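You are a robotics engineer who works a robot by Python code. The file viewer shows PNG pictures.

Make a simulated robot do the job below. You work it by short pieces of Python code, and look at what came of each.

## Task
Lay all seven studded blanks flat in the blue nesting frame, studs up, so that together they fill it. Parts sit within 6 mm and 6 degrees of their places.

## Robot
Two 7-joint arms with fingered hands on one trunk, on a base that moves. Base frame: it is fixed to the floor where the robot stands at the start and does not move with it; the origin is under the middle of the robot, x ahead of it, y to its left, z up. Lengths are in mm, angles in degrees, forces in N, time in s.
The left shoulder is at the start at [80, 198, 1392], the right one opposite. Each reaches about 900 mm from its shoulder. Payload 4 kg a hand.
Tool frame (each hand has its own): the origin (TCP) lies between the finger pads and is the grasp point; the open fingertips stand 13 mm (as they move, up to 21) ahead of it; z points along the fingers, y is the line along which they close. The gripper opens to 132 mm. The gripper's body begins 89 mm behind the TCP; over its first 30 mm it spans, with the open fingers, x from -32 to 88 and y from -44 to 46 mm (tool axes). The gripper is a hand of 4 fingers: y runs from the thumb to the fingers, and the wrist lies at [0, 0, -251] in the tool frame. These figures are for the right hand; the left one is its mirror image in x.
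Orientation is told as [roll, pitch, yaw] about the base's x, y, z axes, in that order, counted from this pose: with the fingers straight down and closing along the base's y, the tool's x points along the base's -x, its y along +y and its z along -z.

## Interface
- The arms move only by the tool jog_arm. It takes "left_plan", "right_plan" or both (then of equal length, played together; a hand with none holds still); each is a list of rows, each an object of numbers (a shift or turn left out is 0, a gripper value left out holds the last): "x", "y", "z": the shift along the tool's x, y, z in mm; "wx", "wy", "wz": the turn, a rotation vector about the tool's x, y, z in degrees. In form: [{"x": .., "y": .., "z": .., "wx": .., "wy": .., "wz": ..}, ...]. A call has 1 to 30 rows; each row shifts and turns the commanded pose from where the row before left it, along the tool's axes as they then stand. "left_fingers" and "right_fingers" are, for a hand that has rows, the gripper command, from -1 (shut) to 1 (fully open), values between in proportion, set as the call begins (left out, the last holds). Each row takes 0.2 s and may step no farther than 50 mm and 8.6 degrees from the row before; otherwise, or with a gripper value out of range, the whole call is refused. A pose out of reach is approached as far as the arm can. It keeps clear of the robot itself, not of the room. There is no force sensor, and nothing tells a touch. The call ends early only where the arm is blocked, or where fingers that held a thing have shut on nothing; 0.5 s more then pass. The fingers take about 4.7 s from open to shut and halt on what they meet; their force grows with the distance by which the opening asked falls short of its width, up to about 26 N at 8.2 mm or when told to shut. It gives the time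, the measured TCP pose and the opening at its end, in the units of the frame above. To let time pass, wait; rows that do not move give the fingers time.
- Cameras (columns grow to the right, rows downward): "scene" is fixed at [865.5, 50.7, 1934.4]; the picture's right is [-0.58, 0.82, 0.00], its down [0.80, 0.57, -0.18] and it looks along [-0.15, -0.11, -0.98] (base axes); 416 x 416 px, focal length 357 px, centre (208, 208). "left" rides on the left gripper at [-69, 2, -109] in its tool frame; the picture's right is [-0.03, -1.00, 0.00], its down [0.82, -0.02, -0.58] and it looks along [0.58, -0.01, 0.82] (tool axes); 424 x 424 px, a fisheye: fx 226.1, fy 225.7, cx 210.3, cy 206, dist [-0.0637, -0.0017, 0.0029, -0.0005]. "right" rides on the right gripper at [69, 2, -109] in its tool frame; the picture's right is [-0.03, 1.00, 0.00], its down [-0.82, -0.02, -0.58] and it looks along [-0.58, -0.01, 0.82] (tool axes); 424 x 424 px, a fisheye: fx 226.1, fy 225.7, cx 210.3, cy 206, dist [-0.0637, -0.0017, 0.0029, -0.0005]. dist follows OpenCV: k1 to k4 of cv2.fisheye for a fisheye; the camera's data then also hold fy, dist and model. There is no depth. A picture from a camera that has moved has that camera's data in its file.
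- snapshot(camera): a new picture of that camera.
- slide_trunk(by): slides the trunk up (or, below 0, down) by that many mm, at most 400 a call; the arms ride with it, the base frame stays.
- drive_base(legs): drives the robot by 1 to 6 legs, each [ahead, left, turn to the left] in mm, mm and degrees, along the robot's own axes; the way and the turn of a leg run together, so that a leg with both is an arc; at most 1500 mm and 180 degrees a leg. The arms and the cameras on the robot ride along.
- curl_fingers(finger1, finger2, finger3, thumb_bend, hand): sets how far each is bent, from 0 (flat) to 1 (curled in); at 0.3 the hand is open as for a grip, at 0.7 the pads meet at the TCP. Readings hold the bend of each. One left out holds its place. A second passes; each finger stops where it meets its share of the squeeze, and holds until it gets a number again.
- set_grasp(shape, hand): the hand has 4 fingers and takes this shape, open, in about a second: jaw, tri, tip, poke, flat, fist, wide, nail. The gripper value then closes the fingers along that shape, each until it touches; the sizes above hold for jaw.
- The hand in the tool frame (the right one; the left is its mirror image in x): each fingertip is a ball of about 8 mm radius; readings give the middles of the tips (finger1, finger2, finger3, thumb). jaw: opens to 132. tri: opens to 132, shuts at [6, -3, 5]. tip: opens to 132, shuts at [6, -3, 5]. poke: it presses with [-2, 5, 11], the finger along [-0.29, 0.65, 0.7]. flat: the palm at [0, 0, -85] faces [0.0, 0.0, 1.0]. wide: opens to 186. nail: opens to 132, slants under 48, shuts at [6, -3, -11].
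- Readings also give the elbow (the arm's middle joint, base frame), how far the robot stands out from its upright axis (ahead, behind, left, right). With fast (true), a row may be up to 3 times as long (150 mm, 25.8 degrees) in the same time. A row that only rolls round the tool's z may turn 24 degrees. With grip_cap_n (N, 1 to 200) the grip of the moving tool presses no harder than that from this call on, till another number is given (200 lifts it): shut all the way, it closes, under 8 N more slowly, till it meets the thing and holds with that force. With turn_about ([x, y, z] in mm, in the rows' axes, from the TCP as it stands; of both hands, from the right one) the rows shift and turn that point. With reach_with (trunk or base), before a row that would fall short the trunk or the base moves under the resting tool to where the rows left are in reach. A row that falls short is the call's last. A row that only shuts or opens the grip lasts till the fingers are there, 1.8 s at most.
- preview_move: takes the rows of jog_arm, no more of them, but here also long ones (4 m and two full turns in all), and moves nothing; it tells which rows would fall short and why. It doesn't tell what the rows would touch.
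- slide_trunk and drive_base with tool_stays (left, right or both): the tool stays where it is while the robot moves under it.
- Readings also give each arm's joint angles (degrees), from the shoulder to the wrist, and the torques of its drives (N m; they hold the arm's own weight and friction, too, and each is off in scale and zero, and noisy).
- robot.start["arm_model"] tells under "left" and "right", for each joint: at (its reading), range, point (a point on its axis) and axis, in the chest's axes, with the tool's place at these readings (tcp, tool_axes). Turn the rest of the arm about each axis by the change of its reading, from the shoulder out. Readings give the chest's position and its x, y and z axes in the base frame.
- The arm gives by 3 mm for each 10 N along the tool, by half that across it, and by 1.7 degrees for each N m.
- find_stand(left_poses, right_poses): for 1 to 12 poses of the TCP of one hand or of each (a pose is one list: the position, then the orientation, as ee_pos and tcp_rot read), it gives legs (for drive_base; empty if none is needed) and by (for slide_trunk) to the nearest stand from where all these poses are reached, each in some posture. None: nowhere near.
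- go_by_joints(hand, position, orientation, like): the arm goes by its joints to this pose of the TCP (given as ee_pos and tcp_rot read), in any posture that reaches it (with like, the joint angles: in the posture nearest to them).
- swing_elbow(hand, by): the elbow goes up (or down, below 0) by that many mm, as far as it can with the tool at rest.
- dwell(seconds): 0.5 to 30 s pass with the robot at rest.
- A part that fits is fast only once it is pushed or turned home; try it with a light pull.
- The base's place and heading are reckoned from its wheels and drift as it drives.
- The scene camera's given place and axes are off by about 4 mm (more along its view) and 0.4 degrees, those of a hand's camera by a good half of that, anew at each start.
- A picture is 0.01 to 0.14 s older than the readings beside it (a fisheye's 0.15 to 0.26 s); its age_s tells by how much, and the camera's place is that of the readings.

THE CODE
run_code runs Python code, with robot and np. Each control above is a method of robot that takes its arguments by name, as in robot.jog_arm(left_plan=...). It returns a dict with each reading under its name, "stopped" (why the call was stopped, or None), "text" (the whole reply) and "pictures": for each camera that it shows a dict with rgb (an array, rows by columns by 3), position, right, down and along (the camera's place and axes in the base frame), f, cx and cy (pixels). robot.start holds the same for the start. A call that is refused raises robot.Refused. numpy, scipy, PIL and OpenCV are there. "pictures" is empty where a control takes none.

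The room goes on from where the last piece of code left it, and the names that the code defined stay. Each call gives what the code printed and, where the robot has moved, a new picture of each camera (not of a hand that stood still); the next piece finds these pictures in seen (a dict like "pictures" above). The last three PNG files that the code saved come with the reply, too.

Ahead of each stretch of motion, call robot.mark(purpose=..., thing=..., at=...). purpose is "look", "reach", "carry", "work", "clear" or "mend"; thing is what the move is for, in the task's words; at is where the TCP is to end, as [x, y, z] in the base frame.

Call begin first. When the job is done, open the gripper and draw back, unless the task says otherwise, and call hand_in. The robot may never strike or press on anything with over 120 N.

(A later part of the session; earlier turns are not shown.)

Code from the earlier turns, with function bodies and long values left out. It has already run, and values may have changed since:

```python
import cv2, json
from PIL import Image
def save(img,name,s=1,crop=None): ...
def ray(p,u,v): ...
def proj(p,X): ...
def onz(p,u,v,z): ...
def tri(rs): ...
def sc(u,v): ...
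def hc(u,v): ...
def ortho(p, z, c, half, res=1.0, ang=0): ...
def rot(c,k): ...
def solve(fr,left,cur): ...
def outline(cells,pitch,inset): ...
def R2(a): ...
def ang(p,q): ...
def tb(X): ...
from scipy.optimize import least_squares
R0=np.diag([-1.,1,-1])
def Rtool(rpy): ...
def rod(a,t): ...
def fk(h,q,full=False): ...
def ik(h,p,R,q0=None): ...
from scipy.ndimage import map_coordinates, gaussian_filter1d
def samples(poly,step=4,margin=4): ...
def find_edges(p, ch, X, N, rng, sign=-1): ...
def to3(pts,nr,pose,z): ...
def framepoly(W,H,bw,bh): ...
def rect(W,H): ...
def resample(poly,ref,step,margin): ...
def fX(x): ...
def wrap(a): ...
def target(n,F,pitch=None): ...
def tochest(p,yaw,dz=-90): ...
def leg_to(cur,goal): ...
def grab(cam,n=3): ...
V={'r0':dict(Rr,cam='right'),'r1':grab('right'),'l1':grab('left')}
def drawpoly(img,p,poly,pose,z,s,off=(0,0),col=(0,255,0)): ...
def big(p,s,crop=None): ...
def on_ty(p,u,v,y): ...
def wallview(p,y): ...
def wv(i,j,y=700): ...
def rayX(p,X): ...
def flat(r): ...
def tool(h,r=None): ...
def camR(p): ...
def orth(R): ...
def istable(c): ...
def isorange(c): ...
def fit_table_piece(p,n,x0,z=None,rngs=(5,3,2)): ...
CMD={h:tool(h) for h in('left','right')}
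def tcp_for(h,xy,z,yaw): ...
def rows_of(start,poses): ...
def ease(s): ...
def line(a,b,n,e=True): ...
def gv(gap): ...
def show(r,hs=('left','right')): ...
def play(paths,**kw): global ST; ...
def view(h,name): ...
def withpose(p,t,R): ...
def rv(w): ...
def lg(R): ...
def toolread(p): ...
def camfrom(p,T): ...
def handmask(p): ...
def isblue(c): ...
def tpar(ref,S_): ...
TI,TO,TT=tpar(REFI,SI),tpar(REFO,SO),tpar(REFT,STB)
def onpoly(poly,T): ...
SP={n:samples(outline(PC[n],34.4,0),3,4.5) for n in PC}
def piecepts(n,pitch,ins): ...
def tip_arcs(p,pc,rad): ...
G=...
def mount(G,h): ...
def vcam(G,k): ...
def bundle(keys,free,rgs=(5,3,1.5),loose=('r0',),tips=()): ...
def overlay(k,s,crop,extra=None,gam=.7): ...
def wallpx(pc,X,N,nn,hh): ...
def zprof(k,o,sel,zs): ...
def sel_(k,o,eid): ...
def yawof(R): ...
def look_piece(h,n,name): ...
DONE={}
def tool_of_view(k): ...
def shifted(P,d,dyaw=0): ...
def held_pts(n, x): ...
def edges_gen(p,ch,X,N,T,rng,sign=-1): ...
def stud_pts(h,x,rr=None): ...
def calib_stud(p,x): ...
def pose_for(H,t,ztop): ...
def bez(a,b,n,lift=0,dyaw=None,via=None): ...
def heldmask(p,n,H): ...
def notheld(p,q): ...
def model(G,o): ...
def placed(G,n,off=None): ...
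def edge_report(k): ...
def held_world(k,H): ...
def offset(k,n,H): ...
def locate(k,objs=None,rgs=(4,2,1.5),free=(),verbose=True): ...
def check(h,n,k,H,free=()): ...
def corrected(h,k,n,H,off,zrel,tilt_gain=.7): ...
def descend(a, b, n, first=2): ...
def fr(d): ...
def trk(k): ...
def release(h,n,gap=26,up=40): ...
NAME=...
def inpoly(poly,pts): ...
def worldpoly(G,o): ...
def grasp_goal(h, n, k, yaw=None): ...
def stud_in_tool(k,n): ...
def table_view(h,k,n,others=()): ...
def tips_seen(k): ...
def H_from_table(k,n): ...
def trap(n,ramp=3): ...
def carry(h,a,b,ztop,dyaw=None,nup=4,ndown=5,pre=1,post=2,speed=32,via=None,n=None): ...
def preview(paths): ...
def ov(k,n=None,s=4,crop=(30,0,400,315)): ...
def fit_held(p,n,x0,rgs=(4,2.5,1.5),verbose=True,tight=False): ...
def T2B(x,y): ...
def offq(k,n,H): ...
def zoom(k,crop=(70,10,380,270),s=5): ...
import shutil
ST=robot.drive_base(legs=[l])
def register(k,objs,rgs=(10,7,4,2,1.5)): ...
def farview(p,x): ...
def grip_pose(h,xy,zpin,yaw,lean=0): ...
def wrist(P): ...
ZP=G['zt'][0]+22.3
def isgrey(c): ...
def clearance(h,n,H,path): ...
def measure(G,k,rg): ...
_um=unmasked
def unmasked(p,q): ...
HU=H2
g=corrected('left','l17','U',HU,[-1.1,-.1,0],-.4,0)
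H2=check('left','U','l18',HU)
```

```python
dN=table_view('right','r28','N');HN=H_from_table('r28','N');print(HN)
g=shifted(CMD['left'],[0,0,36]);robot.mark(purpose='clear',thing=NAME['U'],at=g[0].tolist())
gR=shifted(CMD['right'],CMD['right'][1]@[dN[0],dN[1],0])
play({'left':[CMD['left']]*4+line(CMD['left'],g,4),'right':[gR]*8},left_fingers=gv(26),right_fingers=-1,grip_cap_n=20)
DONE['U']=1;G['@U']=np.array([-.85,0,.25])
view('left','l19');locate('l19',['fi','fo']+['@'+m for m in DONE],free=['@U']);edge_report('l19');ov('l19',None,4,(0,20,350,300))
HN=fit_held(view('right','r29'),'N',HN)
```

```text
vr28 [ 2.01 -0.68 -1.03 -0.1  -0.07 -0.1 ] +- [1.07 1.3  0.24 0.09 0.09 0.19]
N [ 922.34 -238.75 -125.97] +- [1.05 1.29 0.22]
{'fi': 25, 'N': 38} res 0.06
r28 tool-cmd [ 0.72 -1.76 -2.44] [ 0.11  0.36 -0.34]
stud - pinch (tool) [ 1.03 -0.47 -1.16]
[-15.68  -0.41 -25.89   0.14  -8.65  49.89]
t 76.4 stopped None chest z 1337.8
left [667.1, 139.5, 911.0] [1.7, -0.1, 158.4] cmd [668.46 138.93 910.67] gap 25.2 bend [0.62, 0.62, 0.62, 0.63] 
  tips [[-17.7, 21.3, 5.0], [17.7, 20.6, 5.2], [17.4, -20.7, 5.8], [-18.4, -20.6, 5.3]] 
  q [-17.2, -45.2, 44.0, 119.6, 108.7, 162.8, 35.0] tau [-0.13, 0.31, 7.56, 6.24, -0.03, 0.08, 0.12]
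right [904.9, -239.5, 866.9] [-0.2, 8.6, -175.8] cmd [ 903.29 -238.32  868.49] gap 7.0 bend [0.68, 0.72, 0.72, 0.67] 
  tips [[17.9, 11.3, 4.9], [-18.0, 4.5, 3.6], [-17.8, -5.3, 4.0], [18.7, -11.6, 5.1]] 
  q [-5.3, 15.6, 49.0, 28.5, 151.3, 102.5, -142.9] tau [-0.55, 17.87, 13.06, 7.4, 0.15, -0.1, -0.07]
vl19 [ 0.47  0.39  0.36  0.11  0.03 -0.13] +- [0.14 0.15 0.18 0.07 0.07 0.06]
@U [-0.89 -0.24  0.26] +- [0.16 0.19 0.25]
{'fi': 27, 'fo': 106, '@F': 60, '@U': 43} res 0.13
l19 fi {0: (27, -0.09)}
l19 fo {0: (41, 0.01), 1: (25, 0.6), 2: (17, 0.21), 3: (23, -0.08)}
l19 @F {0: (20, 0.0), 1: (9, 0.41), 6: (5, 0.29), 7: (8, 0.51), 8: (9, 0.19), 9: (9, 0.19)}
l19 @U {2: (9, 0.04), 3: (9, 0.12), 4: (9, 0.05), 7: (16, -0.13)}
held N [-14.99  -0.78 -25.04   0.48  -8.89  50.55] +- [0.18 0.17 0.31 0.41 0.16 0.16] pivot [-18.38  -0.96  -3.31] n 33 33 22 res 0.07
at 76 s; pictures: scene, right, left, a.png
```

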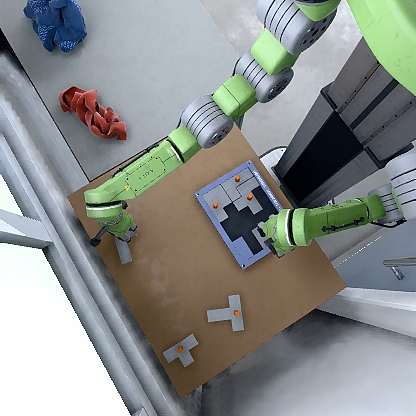

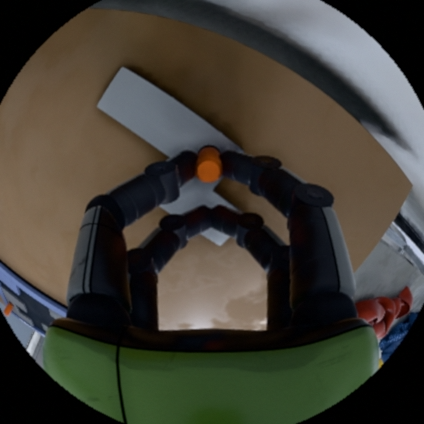

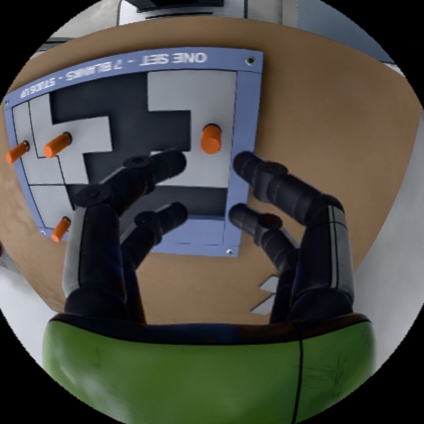

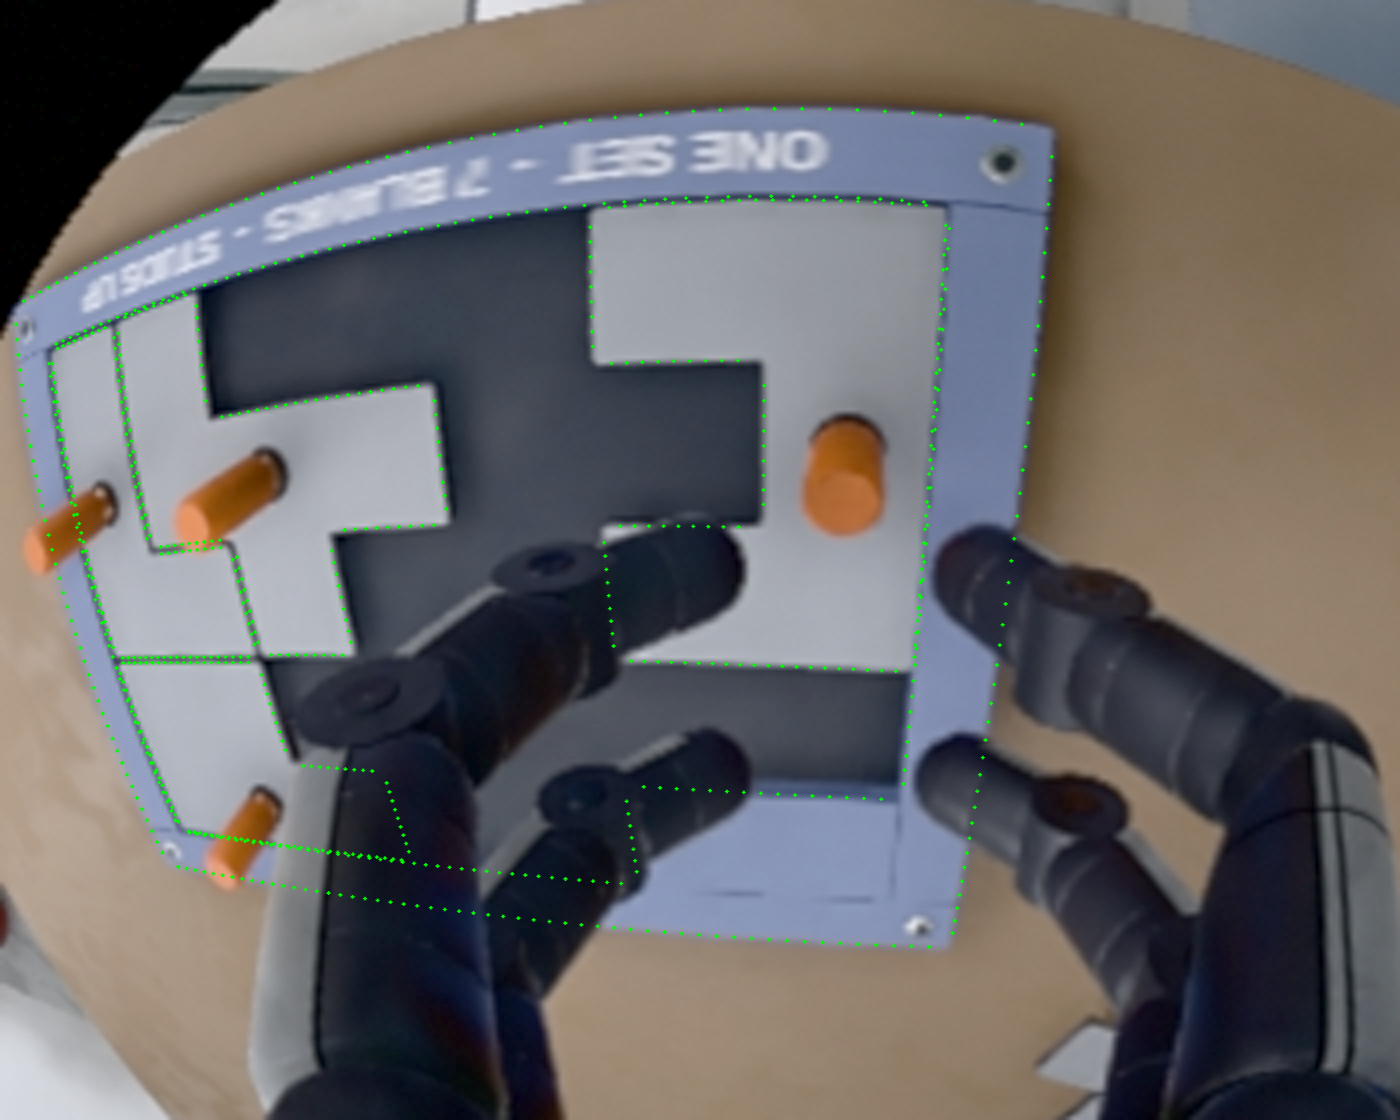

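```python
def pose_level(H,t,ztop):
    Ru=rv([0,0,t[2]])@(rv([H[3],H[4],0])@rv([0,0,H[5]])).T;return np.r_[t[:2],ztop]-Ru@H[:3],Ru@R0
Hn=HN.copy();Hn[3]=0;Hn[4]=-9
gR=pose_level(Hn,placed(G,'N',[-.3,0,0]),G['zf'][0]+18)
pathR=carry('right',CMD['right'],gR,930,-167,nup=8,ndown=6,post=4);N_=len(pathR);print(N_)
gL=grip_pose('left',G['T5'][:2]-[.5,.3],ZP+26,42.25)
pathL=carry('left',CMD['left'],gL,912,-115,pre=0,post=2,ndown=5,nup=1);print(len(pathL));pathL+=[gL]*(N_-len(pathL))
clearance('right','N',HN,pathR)
def tipclear(h,path,tips):
    studs=[np.r_[placed(G,m)[:2],G['zf'][0]+31] for m in DONE];out=[]
    for a,R in path:
        pts=np.concatenate([[f+np.array([0,np.sign(f[1])*s*.75,-s*.66]) for s in range(0,50,5)] for f in np.array(tips)])@R.T+a
        out.append(round(min(np.min(np.hypot(np.maximum(np.linalg.norm(pts[:,:2]-s[:2],axis=1)-6.5,0),np.maximum(pts[:,2]-s[2],0)))-9 for s in studs)))
    print('fingers clear of studs',out)
tipclear('right',pathR,ST['right_fingertips'])
for a,b in list(zip(pathL,pathR))[::2]:print(wrist(a),wrist(b))
r=preview({'left':pathL,'right':pathR})
```

```text
28
19
clear of studs [247, 243, 230, 205, 175, 147, 122, 99, 81, 69, 54, 42, 42, 24, 22, 22, 22, 22, 22, 22, 22, 22, 19, 11, 10, 10, 10, 10]
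fingers clear of studs [235, 231, 220, 204, 189, 174, 154, 132, 111, 91, 76, 67, 61, 50, 47, 51, 57, 63, 56, 55, 53, 49, 45, 40, 34, 28, 24, 23]
[ 568.  389. 1163.] [ 891.  105. 1119.]
[ 590.  399. 1163.] [ 873.  117. 1136.]
[ 620.  412. 1163.] [ 829.  149. 1158.]
[ 648.  425. 1163.] [ 787.  184. 1175.]
[ 675.  439. 1163.] [ 750.  218. 1178.]
[ 701.  454. 1163.] [ 717.  249. 1178.]
[ 726.  470. 1163.] [ 688.  278. 1178.]
[ 750.  486. 1161.] [ 660.  302. 1178.]
[ 759.  493. 1153.] [ 634.  321. 1178.]
[ 759.  493. 1147.] [ 608.  336. 1178.]
[ 759.  493. 1147.] [ 579.  346. 1178.]
[ 759.  493. 1147.] [ 558.  350. 1175.]
[ 759.  493. 1147.] [ 555.  351. 1158.]
[ 759.  493. 1147.] [ 555.  351. 1142.]
preview: every row is in reach
left fingertips at the last pose, as now bent (base frame): [[888.0, 197.0, 891.0], [861.0, 173.0, 891.0], [889.0, 142.0, 891.0], [916.0, 166.0, 891.0]]
right fingertips at the last pose, as now bent (base frame): [[590.0, 108.0, 888.0], [626.0, 112.0, 884.0], [628.0, 103.0, 884.0], [595.0, 86.0, 889.0]]
at 76 s; pictures: scene
```

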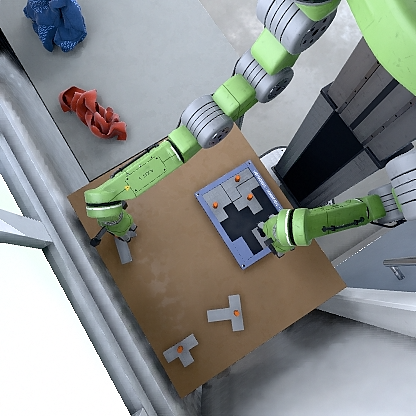

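```python
robot.mark(purpose='carry',thing=NAME['N'],at=(gR[0]-[0,0,19]).tolist())
play({'left':pathL,'right':pathR});print(ST['stands out'])
HN=check('right','N','r30',HN);trk('r30');edge_report('r30');ov('r30','N')
```

```text
t 83.2 stopped None chest z 1340.7
left [888.3, 168.9, 896.9] [0.3, 0.0, 42.6] cmd [889.06 168.18 895.95] gap 25.2 bend [0.62, 0.62, 0.62, 0.63] 
  tips [[-17.7, 21.3, 5.0], [17.7, 20.6, 5.2], [17.4, -20.7, 5.8], [-18.4, -20.6, 5.3]] 
  q [6.3, -22.1, 69.3, 59.1, 129.2, 135.4, -82.6] tau [0.27, 12.0, 12.78, 6.76, -0.02, 0.05, 0.1]
right [611.2, 103.2, 890.8] [0.3, 9.4, 16.5] cmd [608.57 102.7  890.87] gap 6.1 bend [0.69, 0.72, 0.72, 0.67] 
  tips [[18.6, 10.7, 3.9], [-18.0, 4.5, 3.6], [-17.8, -5.3, 4.0], [18.7, -12.7, 4.9]] 
  q [-58.1, -28.0, 63.6, 72.7, 113.1, 160.1, 40.4] tau [-0.44, 9.07, 11.43, 7.14, 0.06, 0.2, -0.08]
[533.0, 275.0, 332.0, 349.0]
held N [-15.24   0.57 -24.56   4.76  -8.4   51.65] +- [0.25 0.18 0.62 0.44 0.29 0.22] pivot [-18.45  -1.25  -2.87] n 65 31 22 res 0.07
vr30 [-1.03 -0.44 -0.47  0.1   0.04  0.05] +- [0.16 0.24 0.18 0.07 0.09 0.05]
{'fo': 101, '@P': 10, '@U': 16} res 0.09
offset col,row,deg [-0.75  0.03  0.2 ] top z - rim 18.26 corners 12.2 20.4 lean col,row [3.3  4.05]
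r30 tool-cmd [ 1.15 -1.28 -0.43] [ 0.22  0.57 -0.39]
r30 fo {0: (43, 0.07), 1: (22, 0.07), 2: (18, 0.59), 3: (18, -0.03)}
r30 @P {2: (1, 0.86), 3: (9, 0.65)}
r30 @U {3: (2, 0.18), 7: (14, 0.05)}
at 83 s; pictures: scene, right, left, a.png
```

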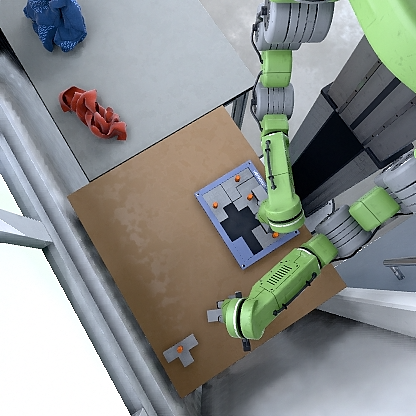

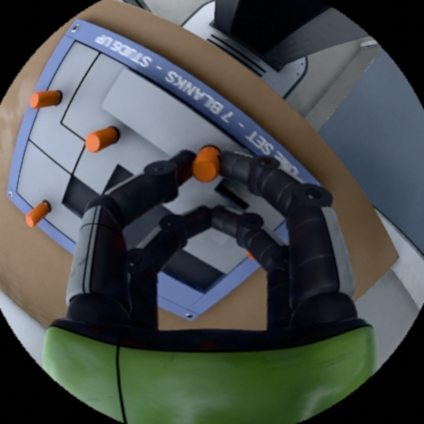

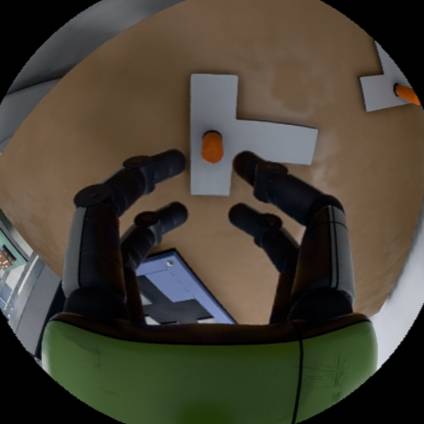

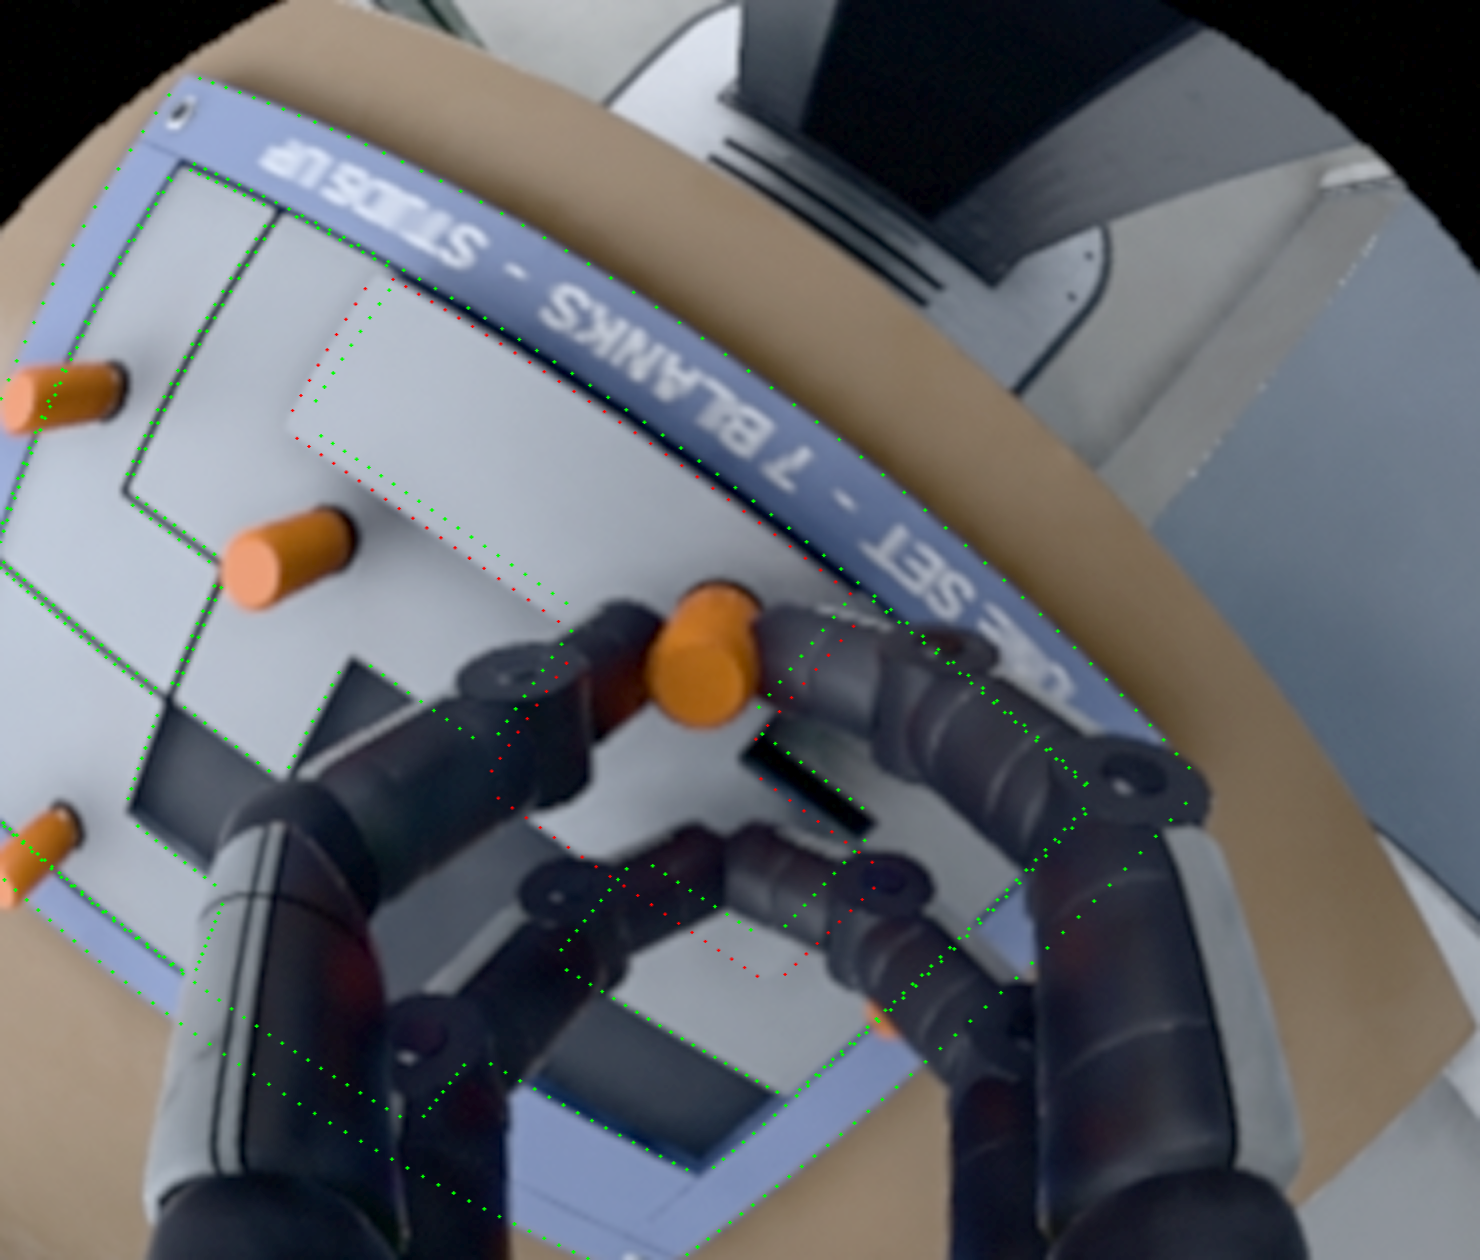

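```python
def cols(p,Q): return np.stack([map_coordinates(p['rgb'][...,c].astype(float),[Q[:,1],Q[:,0]],order=1,mode='nearest') for c in range(3)],1)
def fingermask(p):
    # tighter mask for the closed hand: geometric mask, where the picture is dark, widened a little
    m=handmask(p);d=(p['rgb'].mean(2)<58).astype(np.uint8)&m
    d=cv2.morphologyEx(d,cv2.MORPH_CLOSE,np.ones((5,5),np.uint8));d=cv2.morphologyEx(d,cv2.MORPH_OPEN,np.ones((9,9),np.uint8))
    return cv2.dilate(d,cv2.getStructuringElement(cv2.MORPH_ELLIPSE,(13,13)))
def fit_held(p,n,x0,rgs=(4,2.5,1.5,1.2),verbose=True,tight=False,skip=()):
    h=p['cam'];pc=camfrom(p,(np.zeros(3),R0));rgb=p['rgb'].astype(float);x=np.array(x0,float);x0=x.copy();fm=fingermask(p)
    piv=lambda x:x[:3]+rv([x[3],x[4],0])@[0,0,22]
    for rg in rgs:
        X,N=held_pts(n,x);up=rv([x[3],x[4],0])@[0,0,1.];T=np.cross(up,N)
        q,nn,g=edges_gen(pc,rgb.mean(2),X,N,T,rg);uv=proj(pc,X);ci,co=cols(p,uv-3*nn),cols(p,uv+3*nn)
        for u,c in((isblue(co)&(co[:,2]>.55*ci[:,2]),0),(istable(co),2)):
            q2,_,g2=edges_gen(pc,rgb[...,c],X,N,T,rg);q[u],g[u]=q2[u],g2[u]
        i=np.clip(np.round(q).astype(int),0,423)
        ok=(g>1.8)&isgrey(ci*1.4+[6,0,0])&~isorange(co)&(fm[i[:,1],i[:,0]]==0)&~np.isin(SP[n][2],skip);wt=np.clip(g[ok]/5,.4,1)
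        w=np.sum((proj(pc,X-4*up)-uv)*nn,1)[ok];vis=w>.15
        Xs,Ns=stud_pts(h,x);qs,ns,gs=edges_gen(pc,rgb[...,2],Xs,Ns,np.cross(up,Ns),rg,1);oks=(gs>6)&isgrey(1.3*cols(p,qs+3*ns)+[6,0,0])
        def ee(x):
            e=np.sum((proj(pc,held_pts(n,x)[0])-q)*nn,1)[ok]
            e=np.where(vis,.6*(e-np.clip(e,-w,.3))+.3*e,e)*wt
            return np.r_[e,np.sum((proj(pc,stud_pts(h,x)[0])-qs)*ns,1)[oks]*.7]
        def f(x):
            e=ee(x);c=.25*rg/1.2
            return np.r_[np.sign(e)*np.sqrt(np.log1p((e/c)**2))*.7,(piv(x)-piv(x0))/(.2 if tight else .8),(x[3:5]-x0[3:5])/(.7 if tight else 4)]
        r=least_squares(f,x);x=r.x
    if verbose:
        print('held',n,x,'+-',np.sqrt(np.diag(np.linalg.pinv(r.jac.T@r.jac))),'pivot',piv(x),'n',ok.sum(),(~vis).sum(),oks.sum(),'res',np.median(abs(ee(x))).round(2))
        e=np.sum((proj(pc,held_pts(n,x)[0])-q)*nn,1)[ok];ids=SP[n][2][ok]
        print('   edges',{int(i):(int((ids==i).sum()),round(float(np.median(e[ids==i])),2),round(float(np.median(w[ids==i])),1)) for i in set(ids)})
    return x
V['r30']['rgb']=grab('right',8)['rgb']
HN0=fit_held(V['r29'],'N',H_from_table('r28','N'));HN=fit_held(V['r30'],'N',HN);V['r30']['H']=HN;offset('r30','N',HN)
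g=corrected('right','r30','N',HN,[-.35,-.05,0],11,.9);print(wrist(g),wrist(CMD['right']))
r=preview({'right':line(CMD['right'],g,5)})
Image.fromarray(big(grab('scene'),8,(210,170,370,300))).save('s.png');ov('r30','N',7,(80,50,280,260))
```

```text
held N [-15.01  -0.81 -25.06   0.57  -8.89  50.58] +- [0.15 0.14 0.25 0.38 0.16 0.14] pivot [-18.41  -1.03  -3.32] n 33 33 22 res 0.07
   edges {0: (18, -0.02, -1.8), 2: (4, -0.02, -2.5), 3: (2, -0.03, -2.3), 7: (9, 0.04, -2.2)}
held N [-15.42   0.72 -24.16   5.01  -8.41  51.8 ] +- [0.19 0.14 0.49 0.37 0.26 0.17] pivot [-18.63  -1.2   -2.48] n 64 31 19 res 0.09
   edges {0: (19, -0.09, -2.1), 2: (3, 0.34, -2.7), 4: (2, 0.19, 2.1), 6: (31, -0.22, 0.8), 7: (9, -0.0, -2.4)}
offset col,row,deg [-0.81 -0.15  0.32] top z - rim 18.68 corners 12.3 20.9 lean col,row [3.5  4.19]
[ 537.  365. 1131.] [ 555.  351. 1139.]
preview: every row is in reach
right fingertips at the last pose, as now bent (base frame): [[589.0, 108.0, 881.0], [625.0, 113.0, 876.0], [628.0, 103.0, 877.0], [594.0, 86.0, 882.0]]
at 83 s; pictures: scene, s.png, a.png
```

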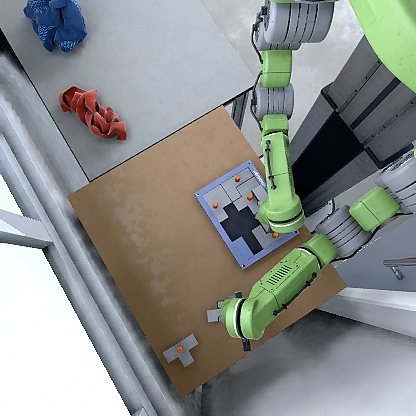

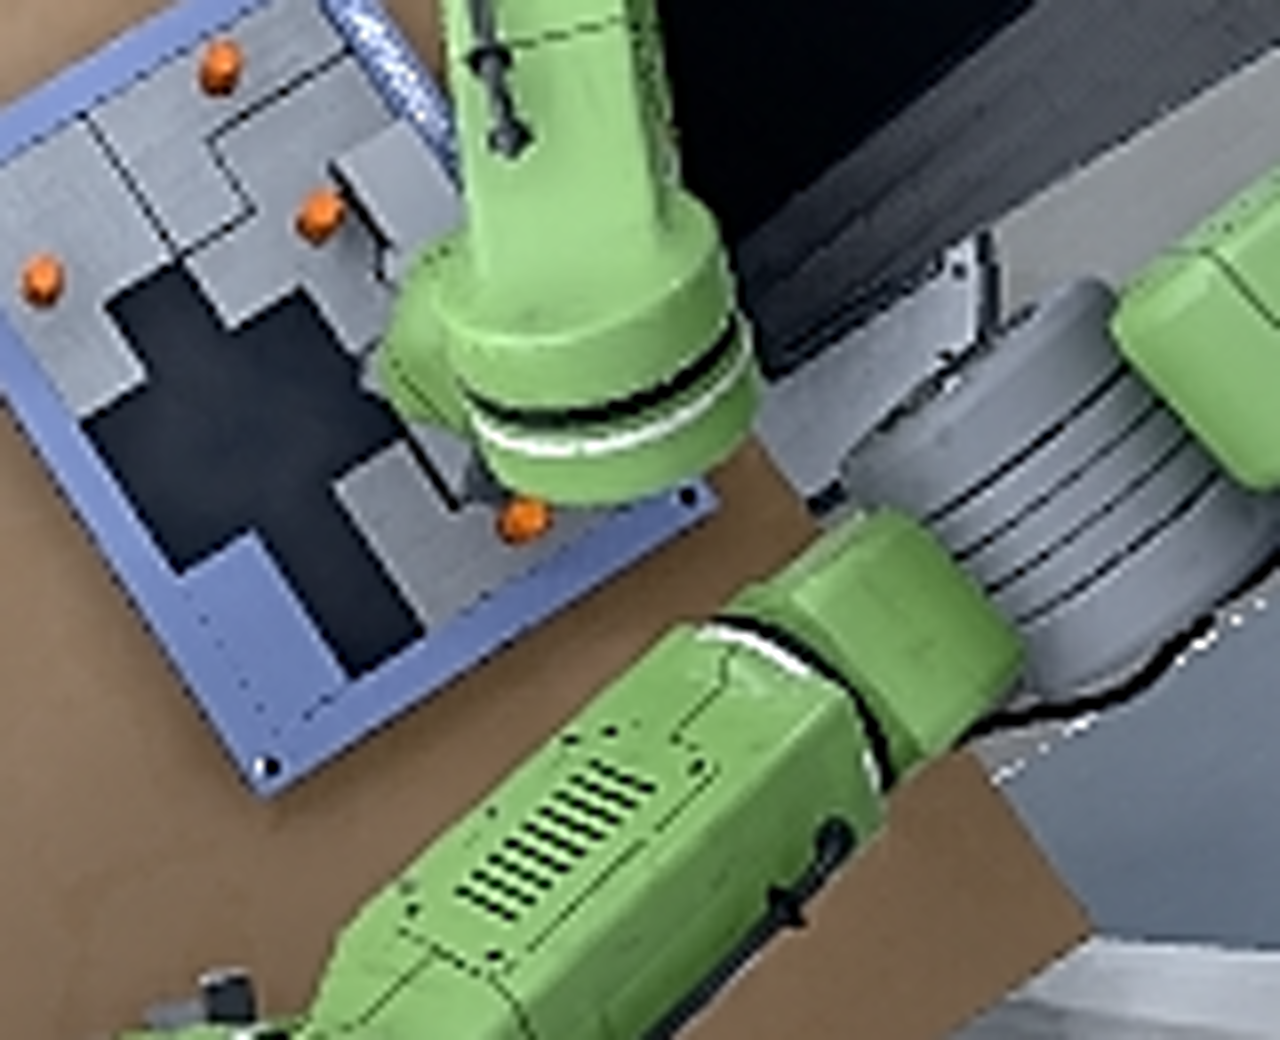

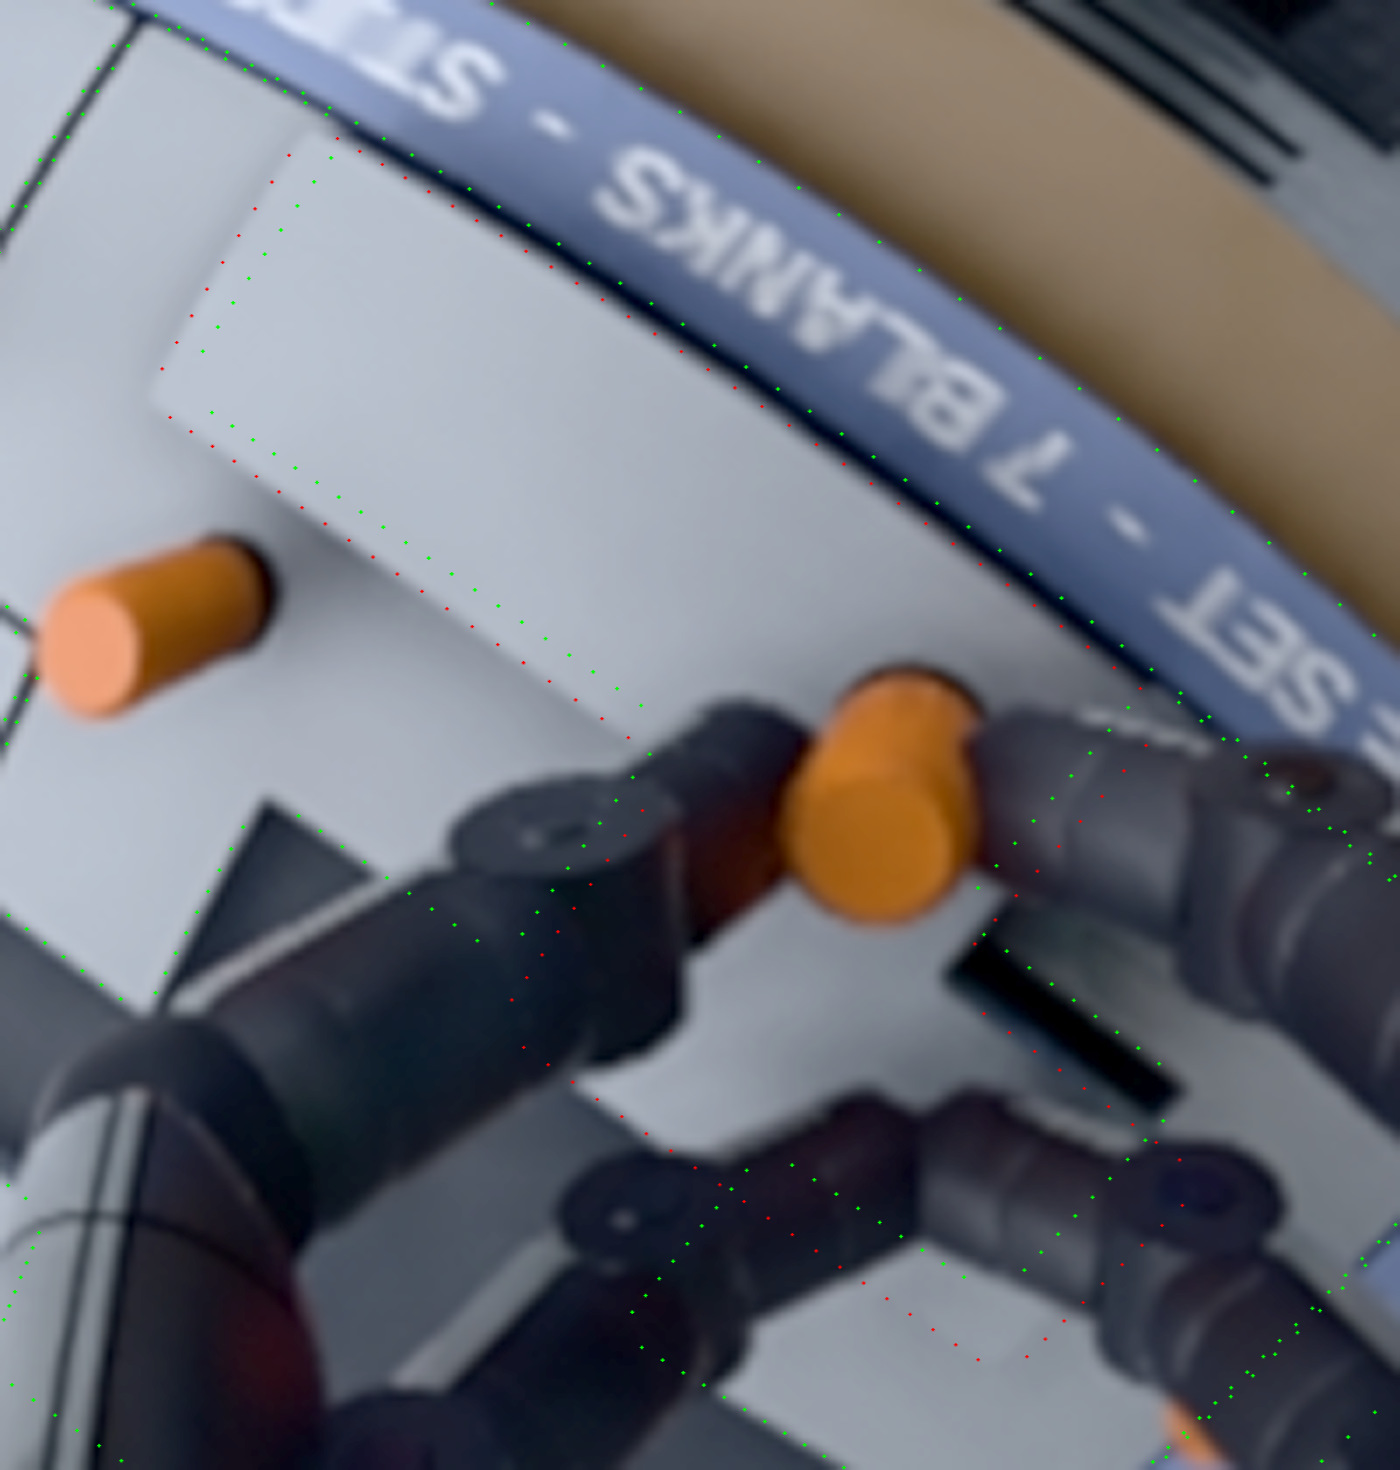

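```python
def view(h,name):
    p=grab(h,6);p['tool']=tool(h);p['tips']=np.array(ST[h+'_fingertips']);p['cmd']=CMD[h];V[name]=p;return p
g=corrected('right','r30','N',HN,[-.35,-.05,0],12,.85)
play({'right':line(CMD['right'],g,5)})
HN=check('right','N','r31',HN);trk('r31');edge_report('r31');ov('r31','N',5,(0,10,320,320))
```

```text
t 84.7 stopped None chest z 1345.0
right [609.0, 103.5, 885.2] [-4.3, 8.2, 15.5] cmd [607.6  103.9  884.48] gap 6.1 bend [0.69, 0.72, 0.72, 0.67] 
  tips [[18.6, 10.7, 3.9], [-18.0, 4.5, 3.6], [-17.8, -5.3, 4.0], [18.7, -12.7, 4.9]] 
  q [-61.8, -27.3, 62.6, 71.4, 111.9, 156.4, 46.4] tau [-0.13, 8.62, 11.11, 7.44, 0.02, 0.09, -0.08]
held N [-15.54   0.82 -23.87   5.28  -8.46  51.63] +- [0.19 0.14 0.54 0.35 0.33 0.18] pivot [-18.77  -1.2   -2.2 ] n 61 28 19 res 0.05
   edges {0: (19, -0.03, -2.1), 4: (2, 0.12, 2.1), 6: (31, -0.1, 0.9), 7: (9, 0.01, -2.4)}
vr31 [-0.97  0.73 -1.04  0.13  0.05  0.  ] +- [0.15 0.23 0.17 0.07 0.09 0.05]
{'fo': 104, '@P': 9, '@U': 16} res 0.09
offset col,row,deg [-1.01 -0.67 -0.05] top z - rim 12.05 corners 10.5 12.8 lean col,row [0.99 0.45]
r31 tool-cmd [ 0.78 -0.57 -0.55] [ 0.32  0.18 -0.28]
r31 fo {0: (42, 0.07), 1: (26, 0.12), 2: (18, 0.69), 3: (18, 0.0)}
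r31 @P {3: (9, 0.69)}
r31 @U {3: (1, 0.08), 7: (15, 0.02)}
at 85 s; pictures: scene, right, a.png
```

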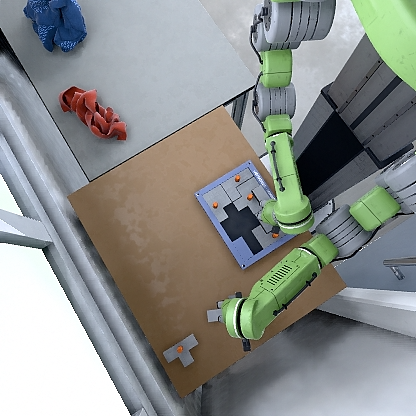

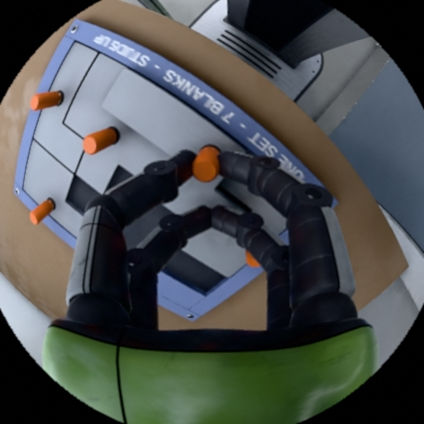

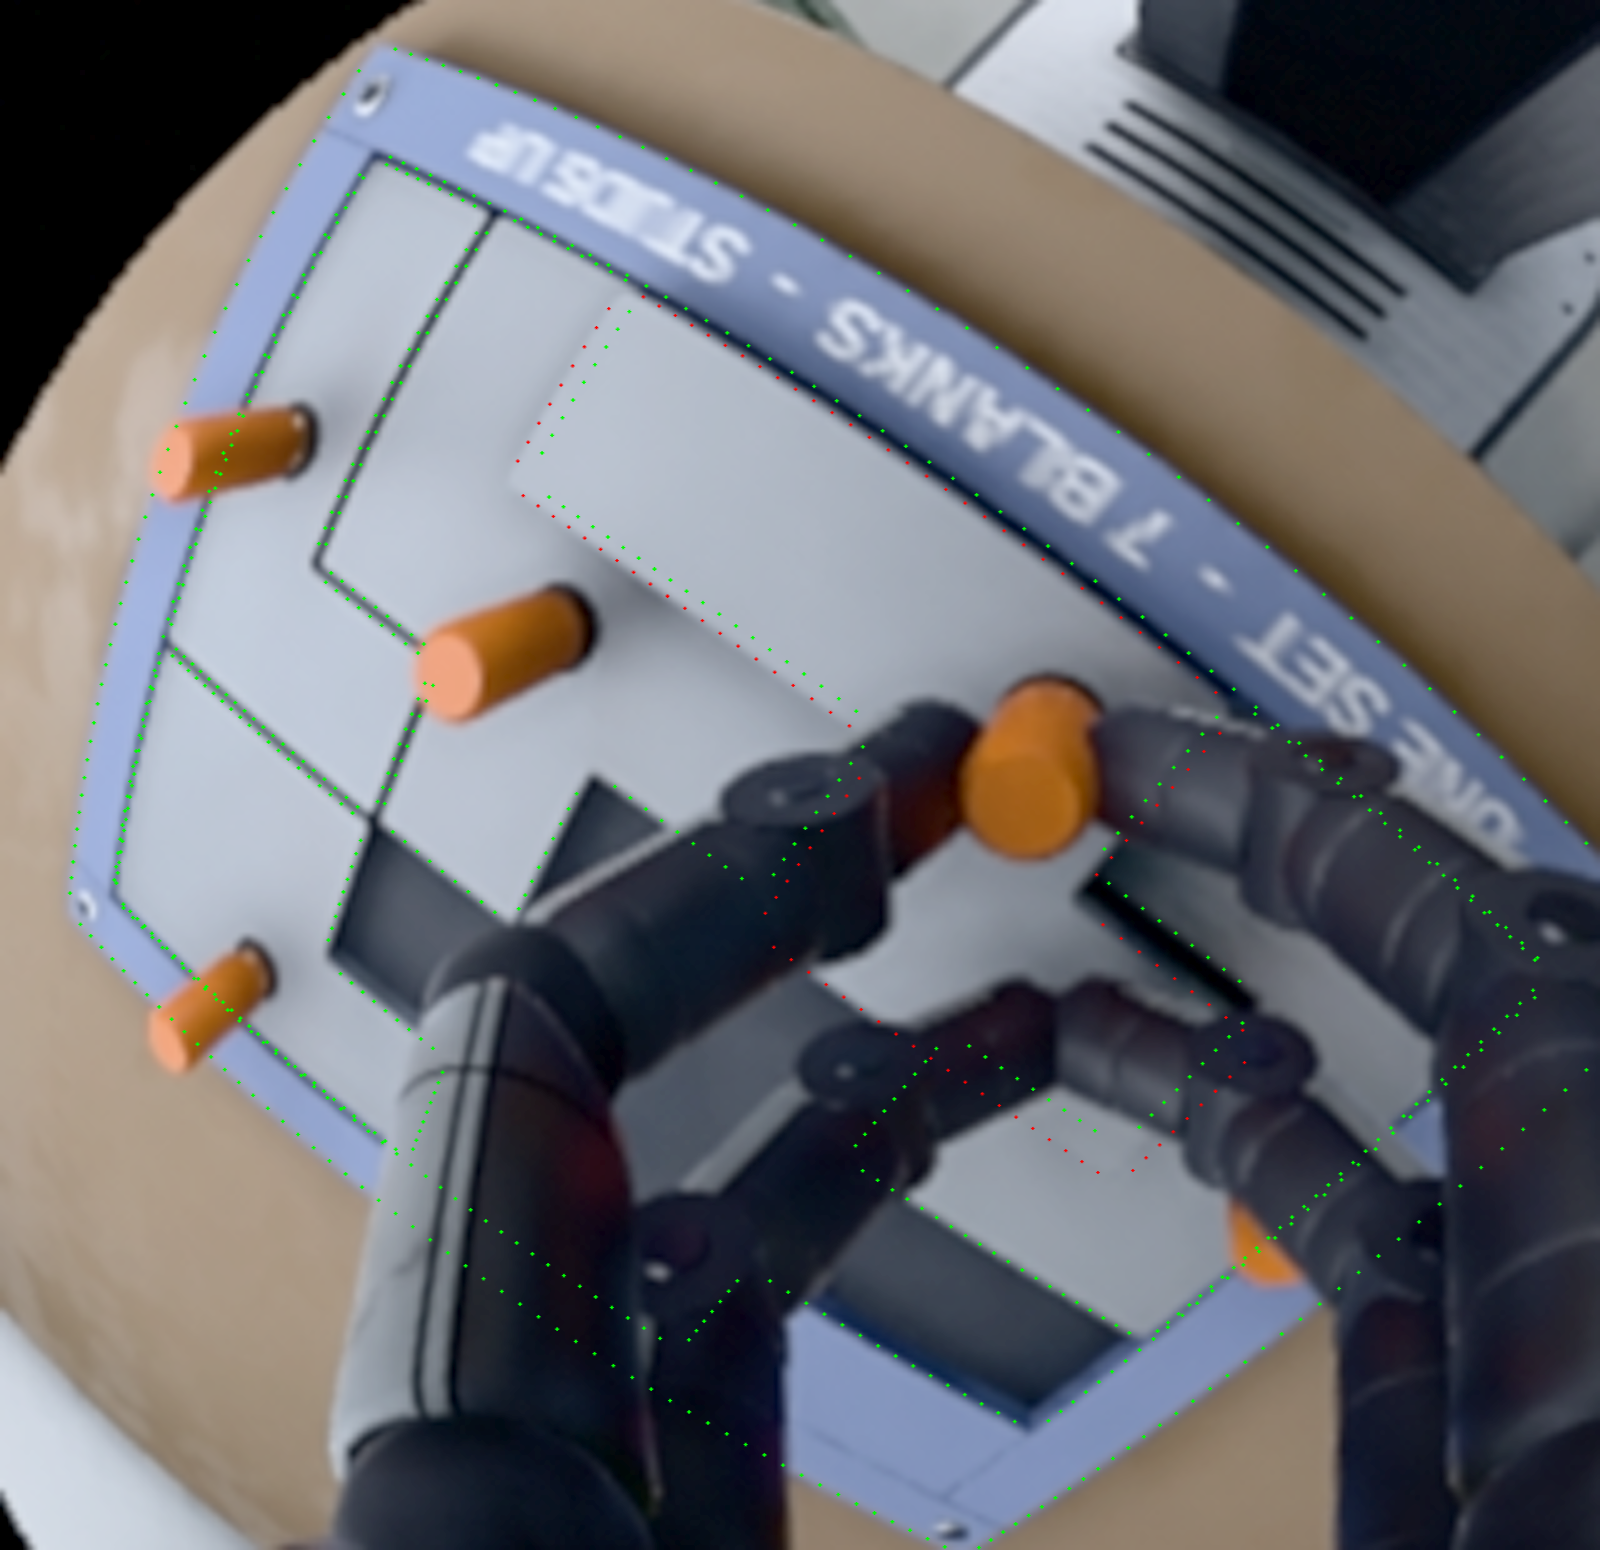

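```python
aim=np.array([-.4,-.05,0.]);HNp=HN.copy();HNp[:3]=[-15.2,.65,-24.8]
HN=fit_held(V['r31'],'N',HNp,tight=True);offset('r31','N',HN)
def check(h,n,k,H,free=(),tight=False):
    p=view(h,k);H=fit_held(p,n,H,tight=tight);heldmask(p,n,H);p['H']=H
    locate(k,['fi','fo']+['@'+m for m in DONE],free=free);offset(k,n,H);return H
g=corrected('right','r31','N',HN,aim,6.3,0)
play({'right':descend(CMD['right'],g,4,3)})
HN=check('right','N','r32',HN,tight=True);trk('r32');ov('r32','N',5,(0,10,320,320));shutil.copy('a.png','b.png');zoom('r32',(80,50,280,260),7)
```

```text
held N [-15.31   0.63 -24.74   5.07  -8.07  51.56] +- [0.1  0.1  0.18 0.23 0.2  0.14] pivot [-18.4   -1.31  -3.04] n 63 30 20 res 0.09
   edges {0: (19, -0.09, -2.1), 2: (2, 0.25, -2.7), 4: (2, 0.3, 2.1), 6: (31, -0.29, 0.9), 7: (9, 0.03, -2.4)}
offset col,row,deg [-0.86 -0.44 -0.12] top z - rim 11.18 corners 10.1 11.5 lean col,row [0.58 0.62]
t 85.9 stopped None chest z 1344.9
right [609.1, 103.2, 878.5] [-4.3, 8.3, 15.5] cmd [607.76 103.4  879.61] gap 6.1 bend [0.69, 0.72, 0.72, 0.67] 
  tips [[18.6, 10.7, 3.9], [-18.0, 4.5, 3.6], [-17.8, -5.3, 4.0], [18.7, -12.7, 4.9]] 
  q [-61.6, -26.6, 60.5, 72.3, 113.1, 155.2, 47.4] tau [-0.76, 9.28, 11.15, 7.5, 0.03, 0.0, -0.03]
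held N [-15.26   0.65 -24.69   5.04  -8.14  51.51] +- [0.1  0.1  0.18 0.23 0.22 0.15] pivot [-18.37  -1.28  -2.99] n 60 28 19 res 0.05
   edges {0: (19, -0.07, -2.1), 4: (2, 0.25, 2.1), 6: (30, -0.07, 0.9), 7: (9, 0.02, -2.4)}
vr32 [-0.02 -1.    0.35  0.09 -0.   -0.11] +- [0.15 0.23 0.18 0.07 0.09 0.05]
{'fo': 97, '@P': 9, '@U': 16} res 0.09
offset col,row,deg [ 0.07  0.36 -0.24] top z - rim 5.66 corners 4.6 6.0 lean col,row [0.6  0.67]
r32 tool-cmd [ 1.02 -1.31 -1.26] [ 0.36  0.28 -0.47]
at 86 s; pictures: scene, right, b.png, a.png
```

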